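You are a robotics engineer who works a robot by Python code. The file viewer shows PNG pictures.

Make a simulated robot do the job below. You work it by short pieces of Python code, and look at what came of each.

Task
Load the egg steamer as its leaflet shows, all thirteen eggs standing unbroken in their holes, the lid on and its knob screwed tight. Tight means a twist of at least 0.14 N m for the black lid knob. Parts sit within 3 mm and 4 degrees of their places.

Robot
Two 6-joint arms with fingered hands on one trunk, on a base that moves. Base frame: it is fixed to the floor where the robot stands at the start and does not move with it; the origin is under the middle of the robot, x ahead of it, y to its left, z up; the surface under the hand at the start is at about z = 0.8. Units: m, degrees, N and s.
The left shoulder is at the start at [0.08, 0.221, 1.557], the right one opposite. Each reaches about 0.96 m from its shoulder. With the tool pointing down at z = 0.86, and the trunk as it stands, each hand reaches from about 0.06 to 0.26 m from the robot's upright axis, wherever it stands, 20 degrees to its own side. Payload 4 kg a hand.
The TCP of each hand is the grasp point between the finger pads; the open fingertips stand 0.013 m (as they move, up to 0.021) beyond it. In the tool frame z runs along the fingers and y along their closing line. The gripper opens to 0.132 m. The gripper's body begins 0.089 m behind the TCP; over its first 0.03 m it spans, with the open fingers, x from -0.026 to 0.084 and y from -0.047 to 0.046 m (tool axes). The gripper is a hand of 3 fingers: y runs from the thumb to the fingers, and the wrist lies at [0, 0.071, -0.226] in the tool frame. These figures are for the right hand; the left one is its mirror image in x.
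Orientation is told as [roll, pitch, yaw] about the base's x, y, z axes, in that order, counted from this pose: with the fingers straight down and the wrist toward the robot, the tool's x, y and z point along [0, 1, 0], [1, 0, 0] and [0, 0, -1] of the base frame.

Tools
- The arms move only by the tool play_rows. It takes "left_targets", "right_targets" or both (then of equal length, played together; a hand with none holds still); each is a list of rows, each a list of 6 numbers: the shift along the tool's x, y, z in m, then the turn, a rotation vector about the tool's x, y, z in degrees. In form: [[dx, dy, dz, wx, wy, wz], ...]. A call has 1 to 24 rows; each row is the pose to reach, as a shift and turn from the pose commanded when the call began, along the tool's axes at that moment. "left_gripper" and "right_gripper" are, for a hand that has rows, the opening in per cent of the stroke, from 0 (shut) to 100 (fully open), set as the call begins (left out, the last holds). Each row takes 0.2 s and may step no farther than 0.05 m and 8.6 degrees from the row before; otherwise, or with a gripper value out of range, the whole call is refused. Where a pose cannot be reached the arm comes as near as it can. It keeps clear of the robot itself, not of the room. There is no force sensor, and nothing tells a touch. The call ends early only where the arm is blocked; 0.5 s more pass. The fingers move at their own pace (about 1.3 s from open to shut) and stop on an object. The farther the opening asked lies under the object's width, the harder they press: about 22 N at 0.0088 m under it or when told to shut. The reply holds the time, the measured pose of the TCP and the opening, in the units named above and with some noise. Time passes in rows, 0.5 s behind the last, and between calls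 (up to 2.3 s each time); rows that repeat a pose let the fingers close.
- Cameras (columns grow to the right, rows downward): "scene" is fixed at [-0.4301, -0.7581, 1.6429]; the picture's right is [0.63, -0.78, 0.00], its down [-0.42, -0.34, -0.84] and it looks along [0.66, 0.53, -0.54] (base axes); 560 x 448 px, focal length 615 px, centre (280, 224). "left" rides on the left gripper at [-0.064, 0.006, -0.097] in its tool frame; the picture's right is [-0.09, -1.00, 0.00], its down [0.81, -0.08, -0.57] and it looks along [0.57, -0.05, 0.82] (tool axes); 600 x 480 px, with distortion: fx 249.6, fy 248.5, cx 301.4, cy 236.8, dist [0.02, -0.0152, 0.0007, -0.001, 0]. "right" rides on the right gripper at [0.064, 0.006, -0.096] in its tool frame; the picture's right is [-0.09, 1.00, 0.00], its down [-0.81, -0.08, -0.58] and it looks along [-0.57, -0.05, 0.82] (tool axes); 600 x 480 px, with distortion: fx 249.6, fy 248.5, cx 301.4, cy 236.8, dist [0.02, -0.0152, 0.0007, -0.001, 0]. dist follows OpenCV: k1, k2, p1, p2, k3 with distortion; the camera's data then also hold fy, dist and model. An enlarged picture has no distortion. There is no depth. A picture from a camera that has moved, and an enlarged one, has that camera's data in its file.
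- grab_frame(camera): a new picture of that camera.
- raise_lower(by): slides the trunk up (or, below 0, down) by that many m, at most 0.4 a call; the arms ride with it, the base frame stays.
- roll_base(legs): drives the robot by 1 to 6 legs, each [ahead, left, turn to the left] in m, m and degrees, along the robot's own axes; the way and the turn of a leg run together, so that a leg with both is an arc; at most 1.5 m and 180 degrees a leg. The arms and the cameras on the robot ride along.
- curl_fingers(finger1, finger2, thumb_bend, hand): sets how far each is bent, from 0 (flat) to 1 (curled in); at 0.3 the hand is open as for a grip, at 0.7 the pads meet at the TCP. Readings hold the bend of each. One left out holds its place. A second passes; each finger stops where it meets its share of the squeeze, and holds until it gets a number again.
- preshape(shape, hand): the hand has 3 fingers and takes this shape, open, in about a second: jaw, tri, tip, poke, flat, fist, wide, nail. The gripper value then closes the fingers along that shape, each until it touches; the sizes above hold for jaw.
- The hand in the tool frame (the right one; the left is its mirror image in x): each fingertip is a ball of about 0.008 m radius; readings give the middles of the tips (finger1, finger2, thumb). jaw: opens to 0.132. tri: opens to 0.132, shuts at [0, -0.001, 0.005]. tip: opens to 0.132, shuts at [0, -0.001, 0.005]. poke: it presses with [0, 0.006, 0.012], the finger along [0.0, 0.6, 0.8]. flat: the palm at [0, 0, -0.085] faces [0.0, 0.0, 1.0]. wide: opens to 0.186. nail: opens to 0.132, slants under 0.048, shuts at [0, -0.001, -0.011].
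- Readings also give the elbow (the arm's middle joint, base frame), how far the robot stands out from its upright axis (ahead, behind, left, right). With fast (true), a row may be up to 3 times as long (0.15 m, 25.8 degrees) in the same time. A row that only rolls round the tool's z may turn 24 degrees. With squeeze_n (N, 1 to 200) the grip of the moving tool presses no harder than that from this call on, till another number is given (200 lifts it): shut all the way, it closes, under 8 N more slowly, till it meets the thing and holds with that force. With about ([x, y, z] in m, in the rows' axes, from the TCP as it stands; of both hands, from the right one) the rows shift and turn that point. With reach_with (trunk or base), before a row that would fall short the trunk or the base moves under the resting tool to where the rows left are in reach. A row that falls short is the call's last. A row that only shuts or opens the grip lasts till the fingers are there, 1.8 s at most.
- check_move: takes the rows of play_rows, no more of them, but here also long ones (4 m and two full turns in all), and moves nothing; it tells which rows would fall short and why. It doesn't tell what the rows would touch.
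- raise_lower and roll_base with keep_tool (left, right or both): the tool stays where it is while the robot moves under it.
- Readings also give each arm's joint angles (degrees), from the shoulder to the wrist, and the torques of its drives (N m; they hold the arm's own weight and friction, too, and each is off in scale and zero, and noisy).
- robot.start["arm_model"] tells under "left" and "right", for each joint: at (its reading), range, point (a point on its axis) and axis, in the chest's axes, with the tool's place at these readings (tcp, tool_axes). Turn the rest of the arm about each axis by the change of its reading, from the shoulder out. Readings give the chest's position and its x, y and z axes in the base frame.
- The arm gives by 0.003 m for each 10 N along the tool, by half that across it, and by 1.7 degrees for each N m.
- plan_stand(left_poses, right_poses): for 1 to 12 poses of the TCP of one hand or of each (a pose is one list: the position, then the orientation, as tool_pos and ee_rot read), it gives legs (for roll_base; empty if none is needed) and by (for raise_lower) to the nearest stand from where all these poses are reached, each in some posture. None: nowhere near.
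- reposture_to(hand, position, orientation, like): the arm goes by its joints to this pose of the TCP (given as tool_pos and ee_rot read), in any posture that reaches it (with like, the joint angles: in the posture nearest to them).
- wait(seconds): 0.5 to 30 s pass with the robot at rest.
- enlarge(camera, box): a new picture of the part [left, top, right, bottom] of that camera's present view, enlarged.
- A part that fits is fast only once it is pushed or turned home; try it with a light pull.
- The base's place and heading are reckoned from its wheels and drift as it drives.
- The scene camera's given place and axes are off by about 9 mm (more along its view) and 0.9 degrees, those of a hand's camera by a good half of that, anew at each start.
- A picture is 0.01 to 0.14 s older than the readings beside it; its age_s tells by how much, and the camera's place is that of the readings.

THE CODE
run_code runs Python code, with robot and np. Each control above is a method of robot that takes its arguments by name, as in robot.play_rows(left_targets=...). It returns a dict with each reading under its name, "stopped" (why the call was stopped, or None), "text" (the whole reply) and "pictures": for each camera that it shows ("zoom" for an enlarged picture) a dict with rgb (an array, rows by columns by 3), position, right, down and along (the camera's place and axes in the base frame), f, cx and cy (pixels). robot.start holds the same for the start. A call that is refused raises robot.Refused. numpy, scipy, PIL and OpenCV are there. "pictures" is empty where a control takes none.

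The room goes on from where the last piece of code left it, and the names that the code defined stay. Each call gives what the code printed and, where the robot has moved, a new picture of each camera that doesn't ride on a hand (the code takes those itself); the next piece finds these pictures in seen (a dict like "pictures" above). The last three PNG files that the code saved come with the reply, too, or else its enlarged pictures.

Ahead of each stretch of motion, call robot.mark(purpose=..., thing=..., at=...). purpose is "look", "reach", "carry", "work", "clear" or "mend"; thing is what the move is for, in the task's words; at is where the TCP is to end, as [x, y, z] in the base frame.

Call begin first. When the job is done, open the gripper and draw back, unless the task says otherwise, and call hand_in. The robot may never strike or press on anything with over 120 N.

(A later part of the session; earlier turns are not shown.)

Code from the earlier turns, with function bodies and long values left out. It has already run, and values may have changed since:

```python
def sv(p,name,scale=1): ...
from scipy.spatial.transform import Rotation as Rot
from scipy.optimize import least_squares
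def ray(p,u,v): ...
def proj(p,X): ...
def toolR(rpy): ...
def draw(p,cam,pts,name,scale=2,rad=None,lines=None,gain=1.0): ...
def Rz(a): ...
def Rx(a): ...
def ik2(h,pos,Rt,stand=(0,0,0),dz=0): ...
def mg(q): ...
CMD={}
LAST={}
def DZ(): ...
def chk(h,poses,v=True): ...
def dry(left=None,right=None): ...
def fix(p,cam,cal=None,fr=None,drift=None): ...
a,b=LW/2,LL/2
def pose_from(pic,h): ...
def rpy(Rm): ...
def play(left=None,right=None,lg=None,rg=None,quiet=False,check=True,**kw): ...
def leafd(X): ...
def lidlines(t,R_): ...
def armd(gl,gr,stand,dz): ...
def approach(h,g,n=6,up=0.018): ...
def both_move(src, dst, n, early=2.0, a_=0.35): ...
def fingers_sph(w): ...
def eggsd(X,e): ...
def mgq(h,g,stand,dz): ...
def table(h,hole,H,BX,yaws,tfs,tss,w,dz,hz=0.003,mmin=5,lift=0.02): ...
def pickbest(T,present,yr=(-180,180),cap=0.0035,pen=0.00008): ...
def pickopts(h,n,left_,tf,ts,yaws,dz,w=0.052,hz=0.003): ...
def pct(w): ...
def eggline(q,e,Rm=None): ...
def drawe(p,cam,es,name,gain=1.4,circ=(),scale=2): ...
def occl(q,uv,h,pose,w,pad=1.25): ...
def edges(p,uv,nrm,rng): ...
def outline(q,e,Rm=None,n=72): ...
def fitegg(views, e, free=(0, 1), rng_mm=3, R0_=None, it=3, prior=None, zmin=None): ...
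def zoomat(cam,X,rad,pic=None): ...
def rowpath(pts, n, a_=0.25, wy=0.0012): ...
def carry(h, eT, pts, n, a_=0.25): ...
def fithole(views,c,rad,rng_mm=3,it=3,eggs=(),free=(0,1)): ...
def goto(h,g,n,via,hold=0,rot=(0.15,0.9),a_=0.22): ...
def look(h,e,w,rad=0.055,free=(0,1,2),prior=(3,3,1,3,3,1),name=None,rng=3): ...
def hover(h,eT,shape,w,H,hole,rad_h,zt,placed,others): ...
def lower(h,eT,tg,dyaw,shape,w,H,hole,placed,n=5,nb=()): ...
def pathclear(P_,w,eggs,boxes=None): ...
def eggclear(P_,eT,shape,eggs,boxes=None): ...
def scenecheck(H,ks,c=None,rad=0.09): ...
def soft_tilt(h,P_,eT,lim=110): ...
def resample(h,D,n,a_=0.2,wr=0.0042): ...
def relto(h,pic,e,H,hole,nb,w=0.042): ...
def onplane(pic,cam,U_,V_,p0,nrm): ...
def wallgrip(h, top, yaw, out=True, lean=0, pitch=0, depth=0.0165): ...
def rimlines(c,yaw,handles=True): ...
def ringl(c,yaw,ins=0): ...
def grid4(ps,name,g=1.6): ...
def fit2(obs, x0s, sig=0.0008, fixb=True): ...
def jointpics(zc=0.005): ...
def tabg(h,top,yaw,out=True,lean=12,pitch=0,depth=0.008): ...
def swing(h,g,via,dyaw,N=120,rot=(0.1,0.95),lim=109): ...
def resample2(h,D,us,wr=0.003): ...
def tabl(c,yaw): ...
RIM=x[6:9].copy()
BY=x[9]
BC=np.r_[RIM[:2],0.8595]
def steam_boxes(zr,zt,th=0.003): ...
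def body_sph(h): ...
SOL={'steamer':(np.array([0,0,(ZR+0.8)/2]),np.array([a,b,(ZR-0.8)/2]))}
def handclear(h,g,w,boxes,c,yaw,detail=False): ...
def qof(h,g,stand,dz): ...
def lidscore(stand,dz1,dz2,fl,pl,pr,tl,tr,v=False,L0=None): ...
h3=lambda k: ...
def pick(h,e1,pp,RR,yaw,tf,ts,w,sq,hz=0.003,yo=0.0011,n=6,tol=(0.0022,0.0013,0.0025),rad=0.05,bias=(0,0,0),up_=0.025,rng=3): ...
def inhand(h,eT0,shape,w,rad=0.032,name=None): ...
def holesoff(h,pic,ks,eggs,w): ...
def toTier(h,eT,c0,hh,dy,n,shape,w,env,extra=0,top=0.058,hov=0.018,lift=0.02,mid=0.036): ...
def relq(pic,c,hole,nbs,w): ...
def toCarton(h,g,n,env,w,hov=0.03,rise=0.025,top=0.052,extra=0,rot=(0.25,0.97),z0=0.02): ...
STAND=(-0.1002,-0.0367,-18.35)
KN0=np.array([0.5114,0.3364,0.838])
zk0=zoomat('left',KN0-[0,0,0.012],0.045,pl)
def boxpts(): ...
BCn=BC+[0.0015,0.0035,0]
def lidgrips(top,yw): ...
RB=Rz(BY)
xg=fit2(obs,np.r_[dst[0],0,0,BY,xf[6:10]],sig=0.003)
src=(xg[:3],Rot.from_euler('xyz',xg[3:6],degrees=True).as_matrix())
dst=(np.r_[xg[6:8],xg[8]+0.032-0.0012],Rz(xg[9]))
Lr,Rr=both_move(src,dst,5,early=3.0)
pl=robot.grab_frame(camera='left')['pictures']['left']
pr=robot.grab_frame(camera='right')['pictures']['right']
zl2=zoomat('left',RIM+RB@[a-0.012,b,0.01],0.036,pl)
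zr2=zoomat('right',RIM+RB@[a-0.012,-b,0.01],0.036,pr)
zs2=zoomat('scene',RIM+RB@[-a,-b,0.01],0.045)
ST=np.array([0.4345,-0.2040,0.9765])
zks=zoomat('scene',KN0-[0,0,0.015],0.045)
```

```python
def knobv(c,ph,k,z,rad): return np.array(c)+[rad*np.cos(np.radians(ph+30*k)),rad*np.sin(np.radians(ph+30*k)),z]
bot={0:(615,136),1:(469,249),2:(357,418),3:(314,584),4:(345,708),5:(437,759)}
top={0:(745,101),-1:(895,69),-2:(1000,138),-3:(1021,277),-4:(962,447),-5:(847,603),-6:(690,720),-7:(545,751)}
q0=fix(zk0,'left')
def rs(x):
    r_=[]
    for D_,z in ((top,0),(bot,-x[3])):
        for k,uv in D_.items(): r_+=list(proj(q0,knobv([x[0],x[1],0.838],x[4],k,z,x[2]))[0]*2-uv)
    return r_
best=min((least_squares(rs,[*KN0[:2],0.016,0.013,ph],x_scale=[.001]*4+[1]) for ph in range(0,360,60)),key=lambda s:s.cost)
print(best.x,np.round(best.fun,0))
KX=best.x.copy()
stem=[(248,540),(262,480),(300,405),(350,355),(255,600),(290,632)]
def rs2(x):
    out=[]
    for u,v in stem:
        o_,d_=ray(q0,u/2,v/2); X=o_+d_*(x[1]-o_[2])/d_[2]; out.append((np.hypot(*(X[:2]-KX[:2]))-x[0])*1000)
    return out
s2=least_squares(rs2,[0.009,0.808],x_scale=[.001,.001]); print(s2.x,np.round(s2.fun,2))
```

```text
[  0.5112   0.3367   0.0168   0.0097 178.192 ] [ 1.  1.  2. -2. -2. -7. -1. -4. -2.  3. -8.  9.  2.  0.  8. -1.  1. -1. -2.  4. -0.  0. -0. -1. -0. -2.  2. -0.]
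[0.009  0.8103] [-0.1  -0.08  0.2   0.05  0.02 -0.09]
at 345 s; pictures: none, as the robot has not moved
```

```python
KP=np.array([KX[0],KX[1],0.838]); KY=-106.8
def kgrip(top,yaw,dz=0.0): 
    Rt=toolR([0,0,yaw]); return np.array(top)+[0,0,-0.0055+dz]-Rt@np.array([0,0.0012,0.0045]),Rt
gk=kgrip(KP,KY,0.026)
pL=CMD['left'][0]; pR=CMD['right'][0]
Lr=goto('left',gk,19,[pL+[0.002,0.03,0.006],[0.475,0.14,0.955],gk[0]+[-0.004,-0.035,0.028]],hold=1,rot=(0.08,0.92),a_=0.2)
gpark=(np.array([0.405,-0.475,0.968]),Rz(BY)@Rx(16)@toolR([0,0,-169]))
Rr=goto('right',gpark,10,[pR+[-0.002,-0.03,0.005]],hold=1,rot=(0.15,0.95))
Rr=Rr+[Rr[-1]]*(len(Lr)-len(Rr))
chk('left',Lr); chk('right',Rr); dry(Lr,Rr)
FULL=dict(SOL); FULL['lid']=(np.array([0,0,0.9605]),np.array([a,b,0.016]))
for s_ in (1,-1): FULL['lh%d'%s_]=(np.array([0,s_*0.1151,0.961]),np.array([0.0215,0.009,0.0055]))
print([round(1000*handclear('left',p,0.053,FULL,BCn,BY)) for p in Lr[:8]],[round(1000*handclear('right',p,0.053,FULL,BC,BY)) for p in Rr[:8]])
S_,_=fingers_sph(0.053); print('leaflet',np.min(leafd(gpark[0]+np.r_[S_,body_sph('right')][:,:3]@gpark[1].T)))
# where the stud falls in the right camera from there
cp=gpark[0]+gpark[1]@[0.064,0.006,-0.096]; v=gpark[1].T@(ST+[0,0,0.02]-cp)
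print('right cam px',301+249.6*(v@[-0.09,1,0])/(v@[-0.57,-0.05,0.82]),237+248.5*(v@[-0.81,-0.08,-0.58])/(v@[-0.57,-0.05,0.82]),cp, rpy(gpark[1]))
```

```text
left n 20 step [ 0.029 10.232] margins [16, 15, 13, 10, 6, 7, 10, 16, 23, 31, 39, 46, 49, 48, 48, 50, 54, 56, 52, 51]
right n 20 step [0.019 2.195] margins [17, 18, 19, 22, 25, 28, 31, 34, 36, 38, 38, 38, 38, 38, 38, 38, 38, 38, 38, 38]
every row is in reach
left fingertips at the last pose, as now bent (base frame): [[0.494, 0.323, 0.861], [0.514, 0.307, 0.859], [0.519, 0.364, 0.861]]
right fingertips at the last pose, as now bent (base frame): [[0.386, -0.489, 0.961], [0.373, -0.467, 0.966], [0.43, -0.471, 0.967]]
[1, 4, 7, 23, 48, 74, 99, 122] [1, 1, 6, 22, 41, 58, 76, 94]
leaflet 0.17086637990175993
right cam px 265.8016199180672 387.74774920423636 [ 0.4068 -0.5632  1.0426] [ -15.7207    3.0148 -172.3783]
at 345 s; pictures: scene
```

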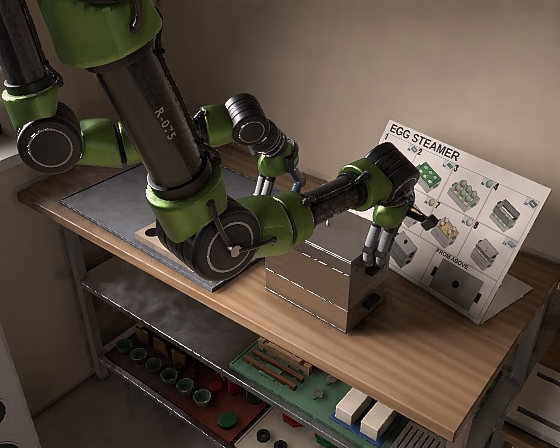

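```python
Lr=goto('left',gk,22,[pL+[0.002,0.03,0.006],[0.475,0.14,0.955],gk[0]+[-0.004,-0.035,0.028]],hold=1,rot=(0.05,0.97),a_=0.18)
gpark=(np.array([0.408,-0.455,0.968]),Rz(BY)@Rx(16)@toolR([0,0,-169]))
Rr=goto('right',gpark,10,[pR+[-0.002,-0.03,0.005]],hold=1,rot=(0.2,0.95))
chk('left',Lr)
robot.mark(purpose='reach',thing='black lid knob',at=list(map(float,kgrip(KP,KY)[0])))
r=play(left=Lr,right=Rr,lg=pct(0.055),rg=pct(0.057))
pl=robot.grab_frame(camera='left')['pictures']['left']; pr=robot.grab_frame(camera='right')['pictures']['right']
zk1=zoomat('left',KP-[0,0,0.008],0.045,pl)
def knoblines(c,ph,R_=np.eye(3),rad=0.0168,hh=0.0100,H_=0.028):
    c=np.array(c); L_=[[c+R_@(knobv([0,0,0],ph,k,z,rad)) for k in range(13)] for z in (0,-hh)]
    L_.append([c+R_@knobv([0,0,0],0,k/2,-H_,0.009) for k in range(25)]); return L_
draw(zk1,'left',[KP],'zk1.png',gain=2.2)
zs=zoomat('scene',RIM,0.14); draw(zs,'scene',[],'zs.png',gain=1.5); sv(pr,'pr.png',2)
```

```text
left n 23 step [0.025 7.866] margins [16, 15, 13, 11, 8, 8, 9, 12, 17, 22, 27, 33, 39, 45, 50, 51, 50, 51, 53, 55, 55, 52, 51]
left [0.5096 0.3377 0.8645] [-0.1, 0.0, -106.8] w 0.054 err mm [-1.9 -0.1  1.5] deg [ 0.   0.1 -0. ] q [33.9, 17.2, 0.0, 54.3, -41.3, -55.4, -102.9]
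right [ 0.406  -0.4566  0.9691] [-15.4, 3.0, -172.1] w 0.0552 err mm [-2.  -1.6  1.1] deg [-0.3 -0.   0.3] q [12.6, 18.3, 0.0, 68.8, 40.8, -64.0, 135.5]
t 351.0 chest [-0.0969, -0.0385, 1.5826]
at 351 s; pictures: scene, zk1.png, zs.png, pr.png
```

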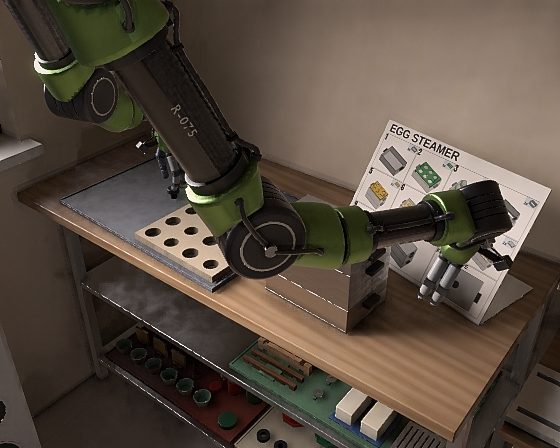

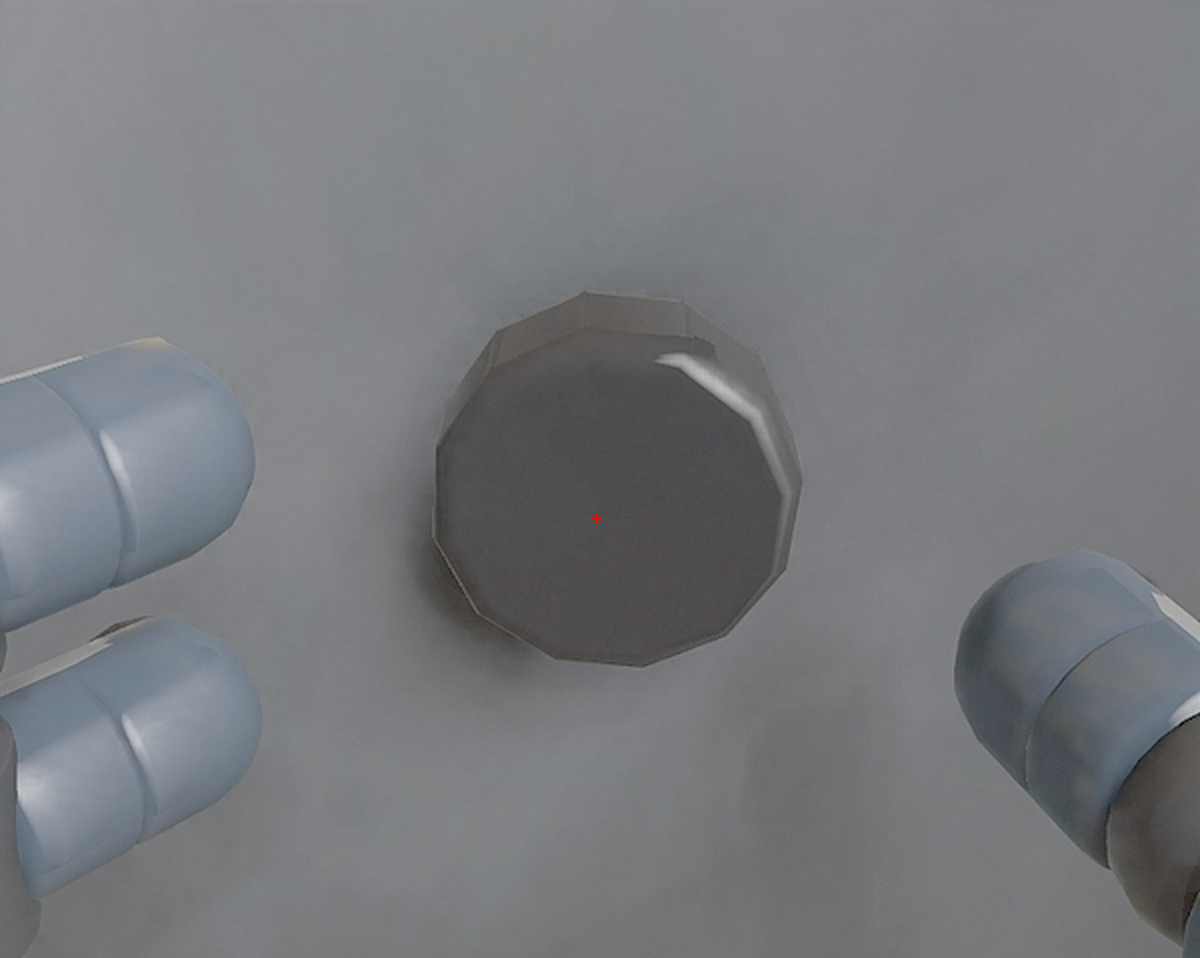

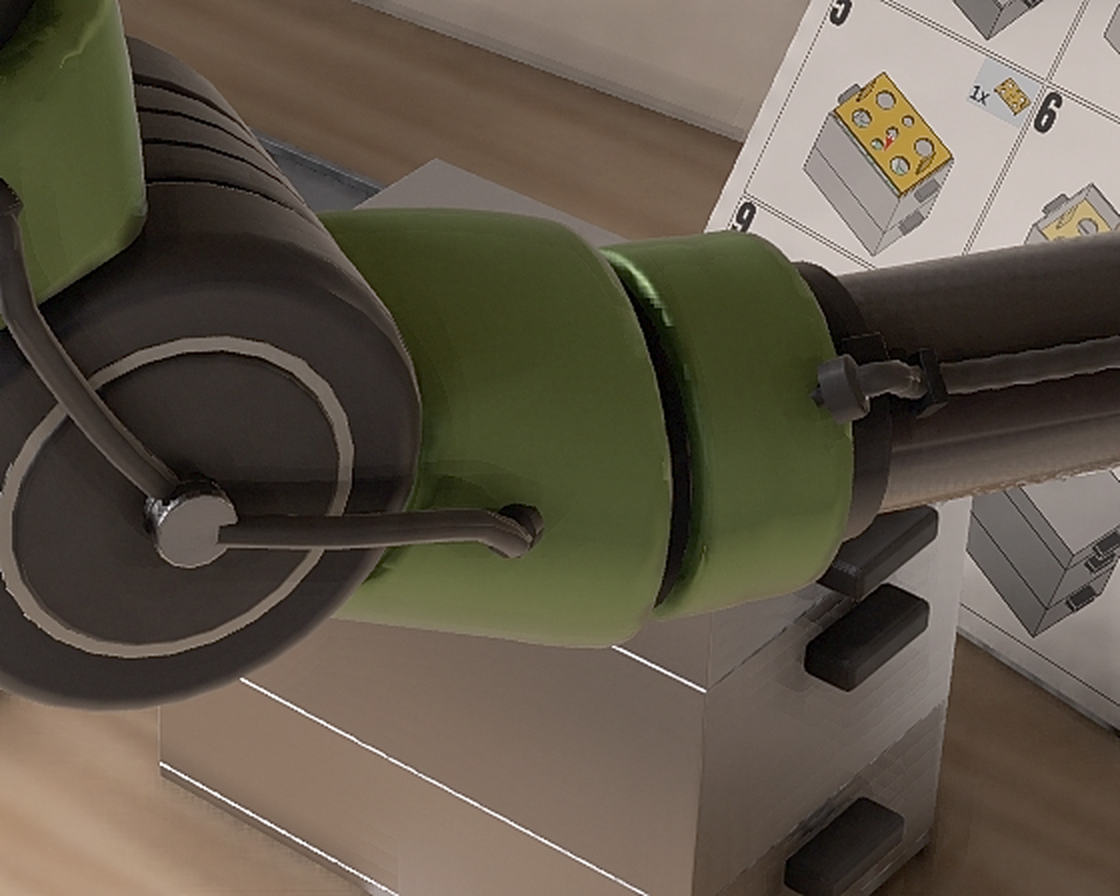

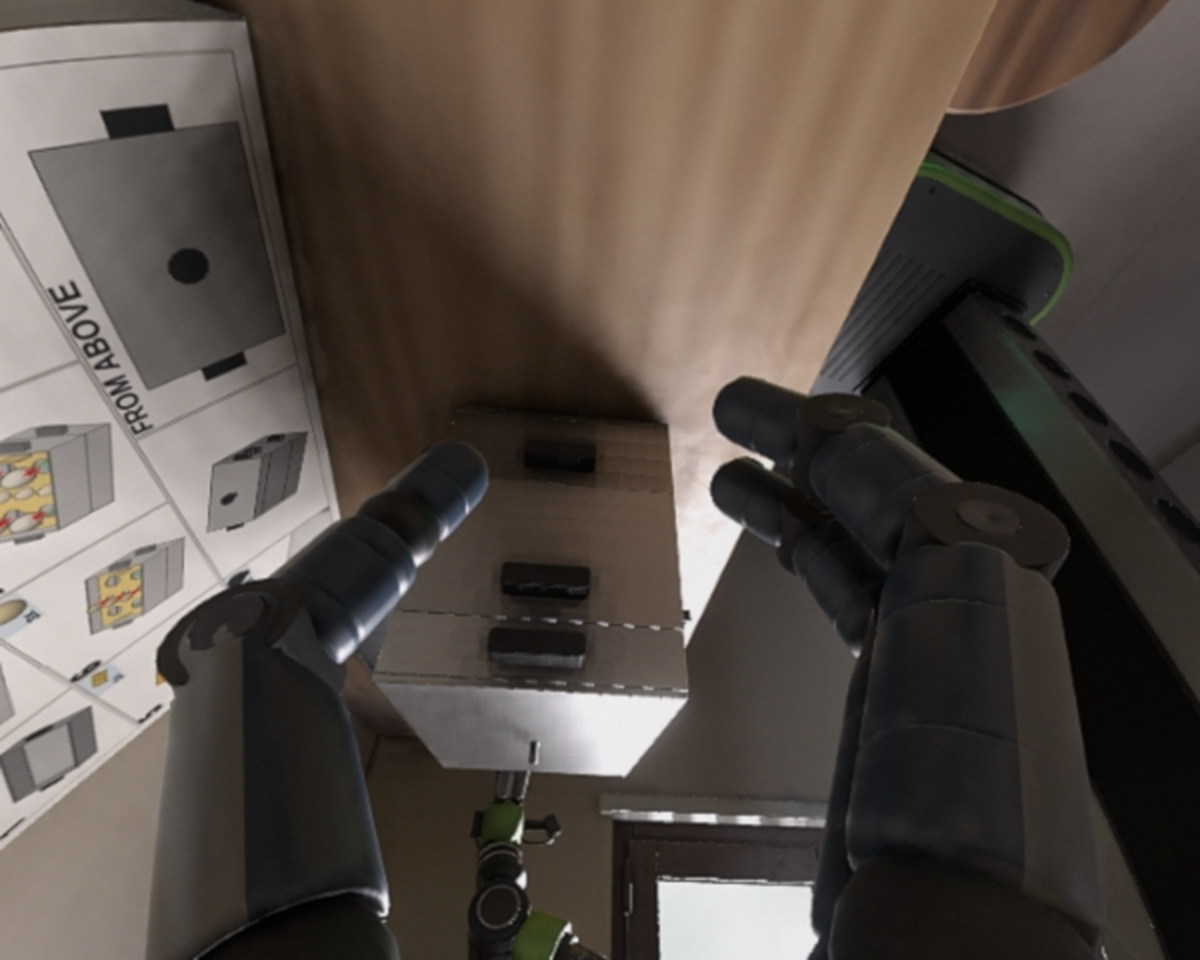

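```python
bot1={0:(495,331),-1:(586,291),-2:(683,298),-3:(758,351)}
top1={-4:(802,484),-5:(787,569),-6:(726,636),-7:(641,667),-8:(555,660),-9:(480,616),-10:(432,536),-11:(436,447)}
q1=fix(zk1,'left')
def rs(x,k1):
    r_=[]
    for q_,sets,off,dk,w_ in ((q0,((top,0),(bot,-x[4])),x[6:9],0,0.5),(q1,((top1,0),(bot1,-x[4])),np.zeros(3),k1,1)):
        for D_,z in sets:
            for k,uv in D_.items(): r_+=list((proj(q_,knobv(x[:3]+off,x[5],k+dk,z,x[3]))[0]*2-uv)*w_)
    return np.r_[r_,x[6:9]/0.0012*3]
best=min((least_squares(rs,[*KP,0.0168,0.01,KX[4],0,0,0],x_scale=[.001]*5+[1]+[.001]*3,args=(k1,)) for k1 in range(12)),key=lambda s:s.cost)
print(best.x,np.round(best.fun,0))
zks=zoomat('scene',KN0-[0,0,0.012],0.045); draw(zks,'scene',[],'zks.png',gain=2.0,lines=knoblines(best.x[:3]-[0.002,0.003,0],best.x[5],rad=best.x[3],hh=best.x[4]))
```

```text
[  0.5117   0.3383   0.8359   0.0169   0.01   178.0421   0.       0.       0.0001] [ 1.  1.  2. -1. -1. -3. -1. -1. -1.  2. -4.  5.  1. -0.  4. -1. -0. -0. -1.  2. -0. -0. -0. -1. -1. -1.  0. -0.  1. -2.  0. -0.  3. -1.  4. -0. -1. -1. -4.
 -3. -0.  2. -1.  2.  2. -2. -2. -1. -1.  2.  0.  4.  0.  0.  0.]
at 351 s; pictures: zks.png
```

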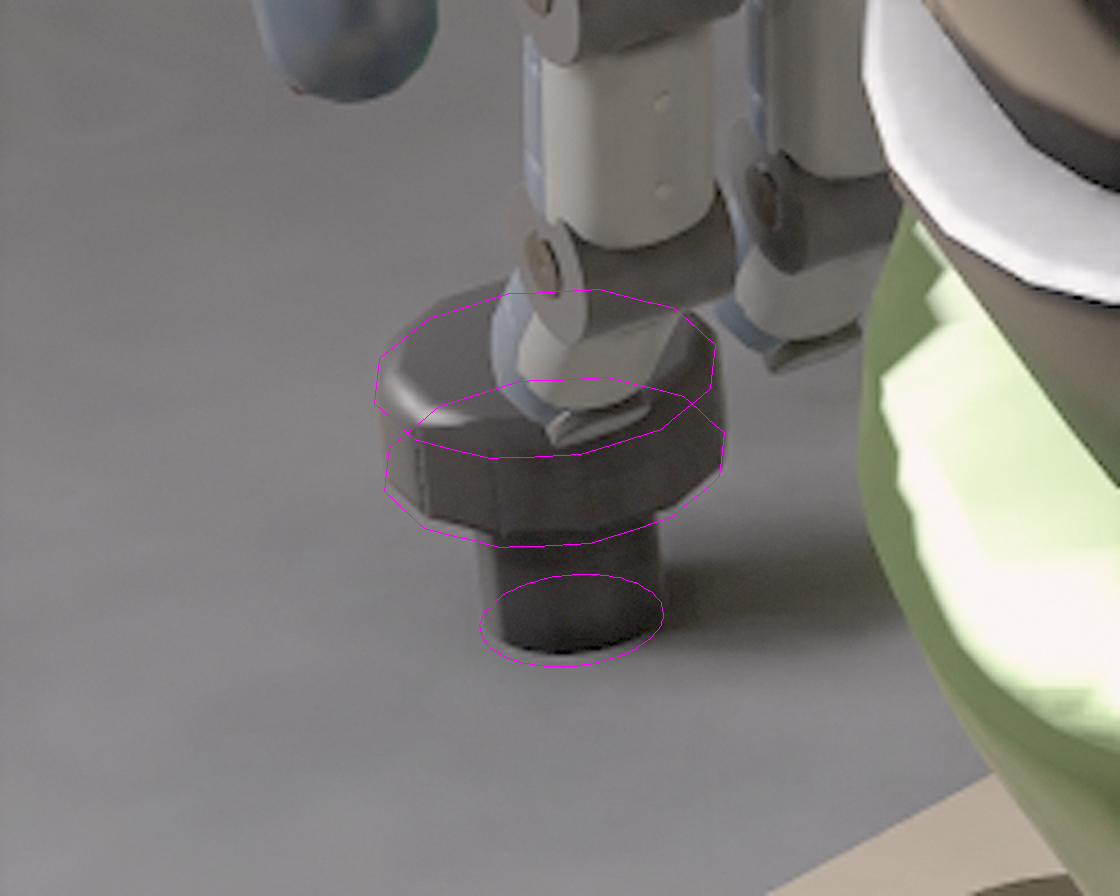

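```python
KP=best.x[:3].copy(); KPH=best.x[5]; KR=best.x[3]; KY=-107.0
pm,Rm_=pose_from(zk1,'left') if False else pose_from(pl,'left')
g=kgrip(KP,KY,0.0003); gT=(CMD['left'][0]+g[0]-pm,g[1]); print(np.round(g[0]-pm,4))
rows=approach('left',gT,6,0.018); chk('left',rows)
r=play(left=rows,lg=pct(0.042))
pl=robot.grab_frame(camera='left')['pictures']['left']
zk2=zoomat('left',KP-[0,0,0.008],0.036,pl); draw(zk2,'left',[KP],'zk2.png',gain=2.2,lines=knoblines(KP,KPH,rad=KR))
zks=zoomat('scene',KN0-[0,0,0.012],0.045); draw(zks,'scene',[],'zks.png',gain=2.0)
print(LAST['left_fingertips'])
```

```text
[ 0.0014  0.0016 -0.0275]
left n 6 step [0.007 0.067] margins [51, 49, 46, 43, 41, 40]
left [0.5117 0.3395 0.8366] [-0.1, -0.1, -106.6] w 0.0397 err mm [-1.2  0.1  1.1] deg [-0.1  0.1  0.4] q [34.1, 21.0, 0.0, 43.6, -44.8, -50.2, -97.1]
t 352.5 chest [-0.0967, -0.0384, 1.5826]
[[-0.0119, 0.0285, 0.0052], [0.0122, 0.0285, 0.0056], [-0.0002, -0.0283, 0.0042]]
at 352 s; pictures: scene, zk2.png, zks.png
```

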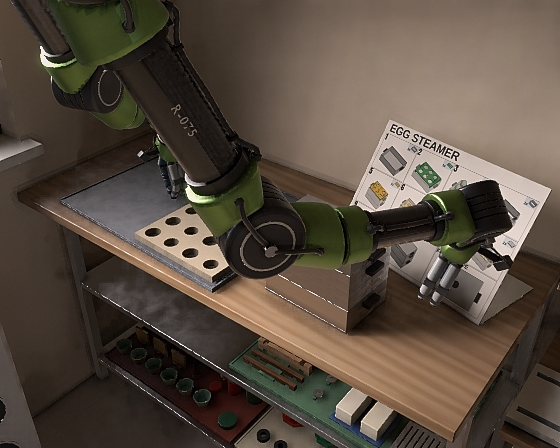

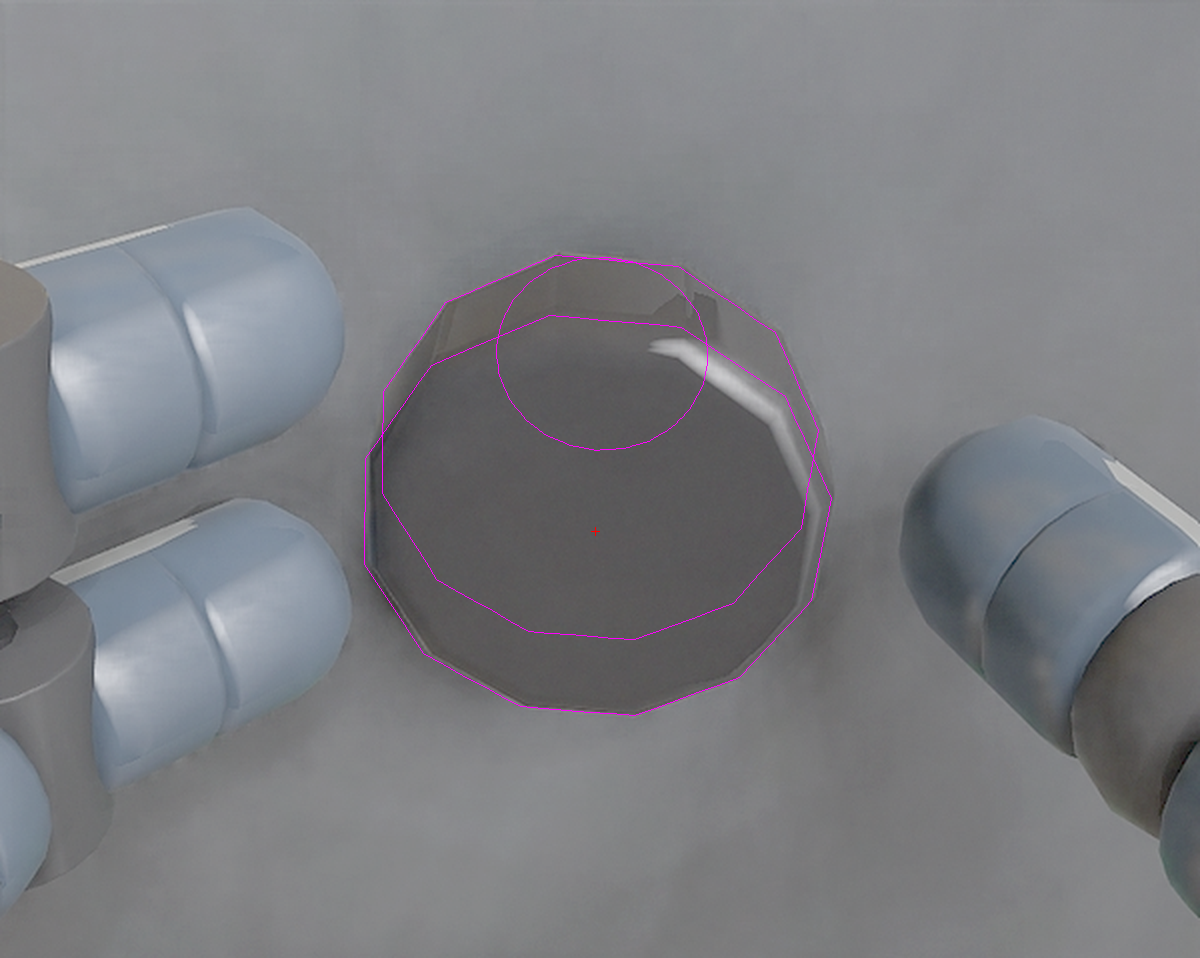

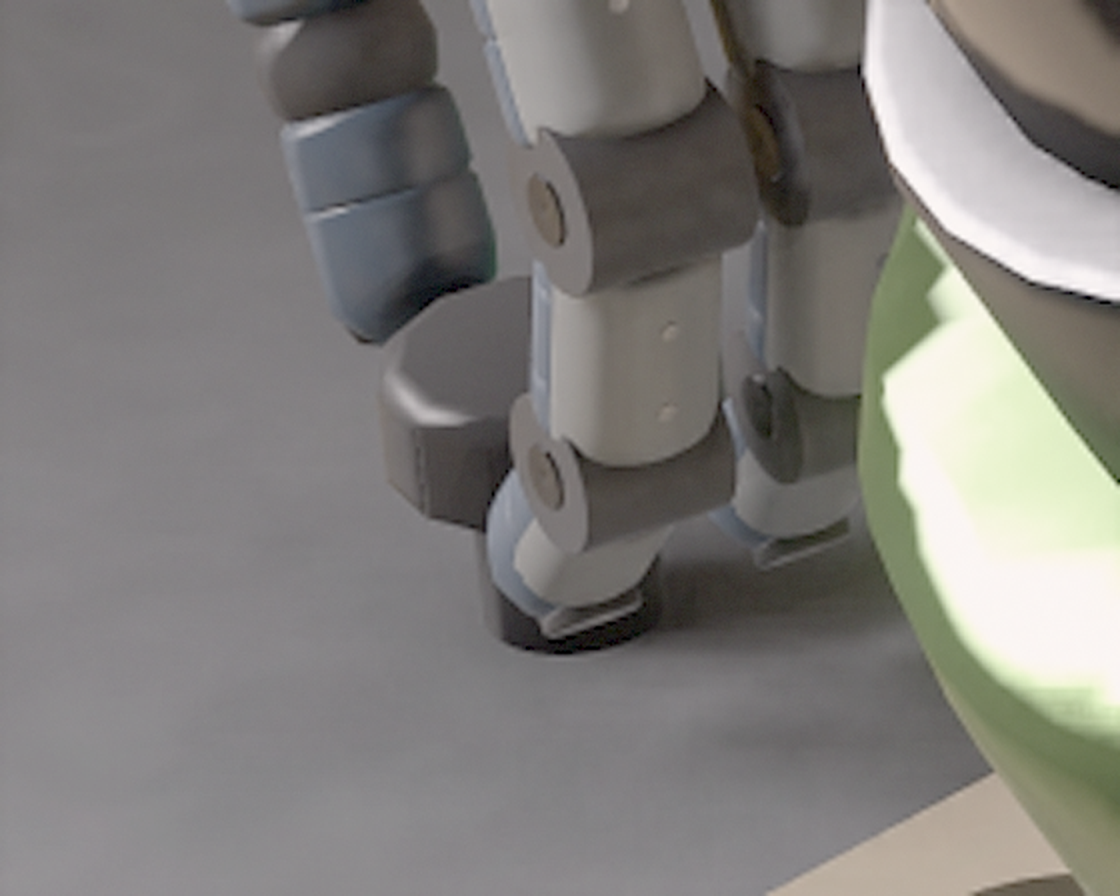

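```python
pm,Rm_=pose_from(pl,'left'); print('head mid in tool',np.round(Rm_.T@(KP+[0,0,-0.005]-pm)*1000,1))
def knobpts(c,R_,ph,rad=None):
    rad=rad or KR
    P_=[knobv([0,0,0],ph,k,z,rad) for k in range(12) for z in (0,-0.010)]
    P_+=[knobv([0,0,0],0,k/3,-0.028,0.009) for k in range(36)]
    return np.array(c)+np.array(P_)@R_.T
def fitknob(bot_,top_,pic,c0,ph0,free_tilt=True):
    q_=fix(pic,'left')
    def mk(x): return x[:3],Rot.from_rotvec(np.radians([x[3],x[4],0])).as_matrix()
    def rs(x,k1):
        c_,R_=mk(x); r_=[]
        for D_,z in ((top_,0),(bot_,-0.010)):
            for k,uv in D_.items(): r_+=list(proj(q_,c_+R_@knobv([0,0,0],x[5],k+k1,z,KR))[0]*2-uv)
        return np.r_[r_,x[3:5]*(0.1 if free_tilt else 30)]
    s_=min((least_squares(rs,[*c0,0,0,ph0],x_scale=[.001]*3+[1]*3,args=(k1,)) for k1 in range(12)),key=lambda s:s.cost)
    print('knob',np.round(s_.x,4),'rms px %.1f'%np.sqrt(np.mean(s_.fun**2))); return s_.x
bot2={0:(446,300),-1:(559,253),-2:(681,264),-3:(778,328)}
top2={-4:(833,497),-5:(812,603),-6:(740,679),-7:(636,716),-8:(524,708),-9:(428,655),-10:(367,566),-11:(370,453)}
x2=fitknob(bot2,top2,zk2,KP,KPH); x2=fitknob(bot2,top2,zk2,KP,KPH,False)
print('head mid in tool',np.round(Rm_.T@(x2[:3]+[0,0,-0.005]-pm)*1000,1))
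```

```text
head mid in tool [-0.2  2.2  5.7]
knob [  0.5115   0.3385   0.8361  -0.4476  -0.8071 237.8931] rms px 1.9
knob [ 0.5115  0.3385  0.8362 -0.0038 -0.0095 87.9915] rms px 2.0
head mid in tool [-0.5  2.1  5.4]
at 352 s; pictures: none, as the robot has not moved
```

```python
p_,R_=CMD['left']; gc=(p_+R_@np.array([-0.0004,0.0008,0.0003]),R_)
r=play(left=[gc]*3,lg=0,squeeze_n=7)
pl=robot.grab_frame(camera='left')['pictures']['left']
zk3=zoomat('left',KP-[0,0,0.008],0.036,pl); draw(zk3,'left',[KP],'zk3.png',gain=2.2)
zks=zoomat('scene',KN0-[0,0,0.012],0.045); draw(zks,'scene',[],'zks.png',gain=2.0)
print(LAST['left_fingertips'])
```

```text
left [0.5116 0.3397 0.8365] [-0.1, -0.1, -106.6] w 0.0255 err mm [-0.7  0.9  1.3] deg [-0.1  0.1  0.4] q [34.1, 21.0, 0.0, 43.6, -44.9, -50.1, -97.1]
t 354.0 chest [-0.0968, -0.0385, 1.5826]
[[-0.0119, 0.0228, 0.0054], [0.0123, 0.0219, 0.0054], [0.0002, -0.0197, 0.004]]
at 354 s; pictures: scene, zk3.png, zks.png
```

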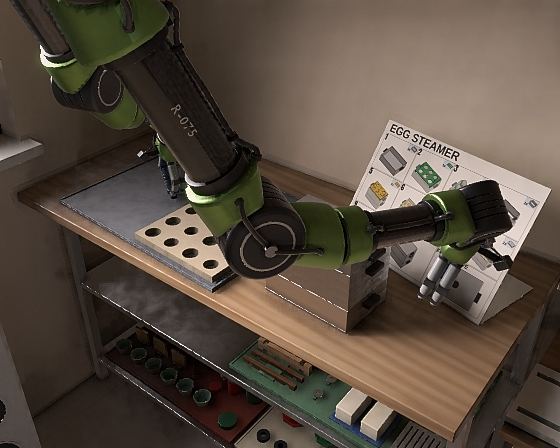

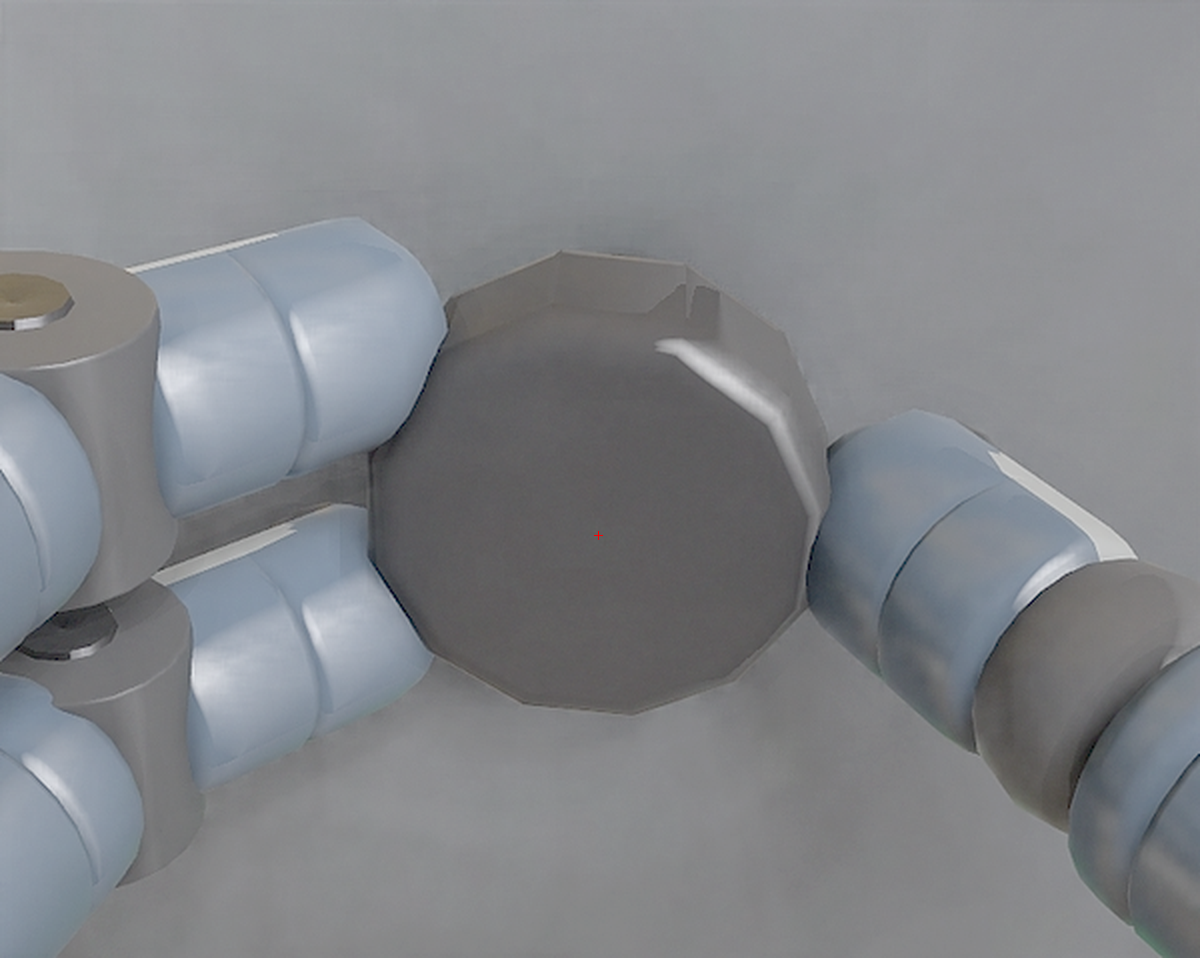

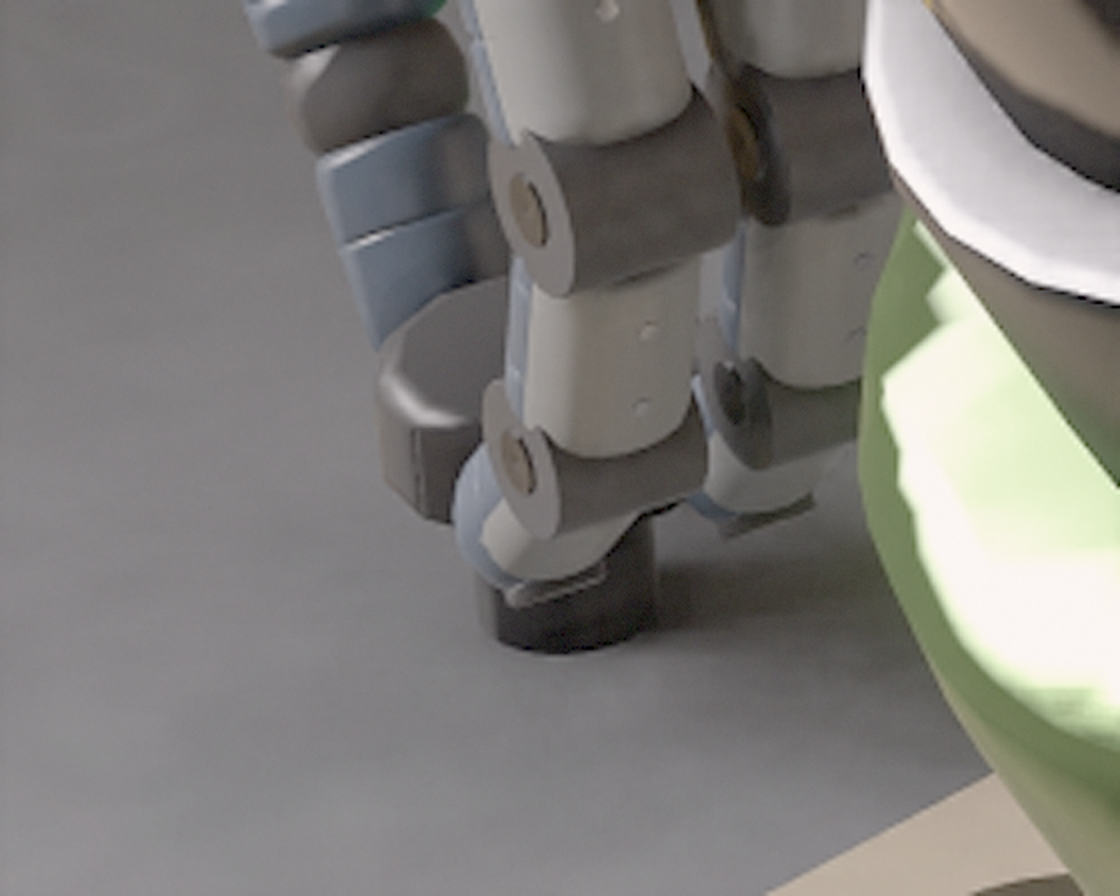

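```python
KT=np.array([-0.0004,0.0018,0.0004])   # knob top ring centre in the tool frame
Rt=toolR([0,0,-109]); top_goal=ST+[0.001,0,0.011+0.009+0.028]
gH=(top_goal-Rt@KT,Rt); p_=CMD['left'][0]
rows=goto('left',gH,21,[p_+[-0.001,-0.004,0.03],[0.478,0.17,0.965],[0.445,-0.05,1.024]],rot=(0.2,0.9),a_=0.22)
chk('left',rows); dry(rows)
print([round(p[0][2]-0.0284-0.9765,3) for p in rows if p[0][1]<0.0],[round(p[0][1],3) for p in rows if p[0][1]<0.0]); print(min(armd(p,CMD['right'],STAND,DZ()) for p in rows))
```

```text
left n 21 step [0.038 0.261] margins [42, 47, 54, 53, 47, 42, 37, 32, 27, 23, 18, 14, 11, 8, 6, 4, 4, 3, 4, 4, 4]
every row is in reach
left fingertips at the last pose, as now bent (base frame): [[0.418, -0.22, 1.021], [0.44, -0.228, 1.02], [0.443, -0.184, 1.022]]
[np.float64(0.018), np.float64(0.019), np.float64(0.02), np.float64(0.02), np.float64(0.02), np.float64(0.02), np.float64(0.02), np.float64(0.02)] [np.float64(-0.027), np.float64(-0.064), np.float64(-0.101), np.float64(-0.137), np.float64(-0.166), np.float64(-0.186), np.float64(-0.198), np.float64(-0.202)]
0.2696887608243846
at 354 s; pictures: scene
```

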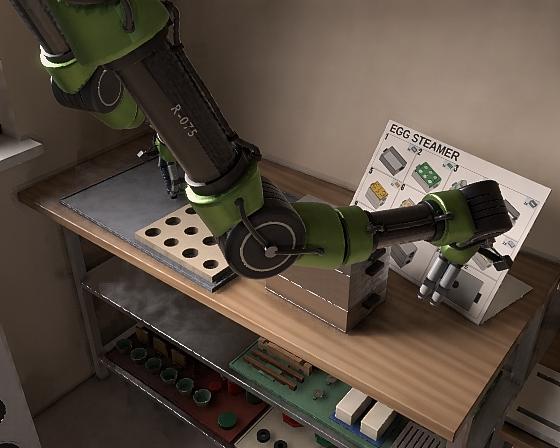

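```python
robot.mark(purpose='carry',thing='black lid knob',at=list(map(float,gH[0]-[0,0,0.017])))
r=play(left=rows,lg=0,squeeze_n=16)
pl=robot.grab_frame(camera='left')['pictures']['left']; pr=robot.grab_frame(camera='right')['pictures']['right']
zk4=zoomat('left',top_goal-[0,0,0.008],0.036,pl); draw(zk4,'left',[],'zk4.png',gain=2.0)
zr4=zoomat('right',ST+[0,0,0.025],0.05,pr); draw(zr4,'right',[],'zr4.png',gain=1.6)
draw(pl,'left',[ST],'pl.png',lines=lidlines(ST,RB)[:1],gain=1.2)
print(LAST['left_fingertips'],LAST['left_joint torques'])
```

```text
left [ 0.4367 -0.202   1.0249] [-0.1, 0.1, -108.7] w 0.0253 err mm [0.2 0.4 0. ] deg [0.1 0.1 0.3] q [-30.3, 27.9, 0.0, 65.7, -36.9, -111.6, -68.5]
t 358.8 chest [-0.0964, -0.039, 1.5826]
[[-0.0125, 0.0214, 0.0047], [0.0113, 0.0212, 0.0045], [0.0003, -0.0188, 0.0045]] [-0.78, 18.86, 0.53, 7.89, -0.08, -0.01, -0.06]
at 359 s; pictures: scene, zk4.png, zr4.png, pl.png
```

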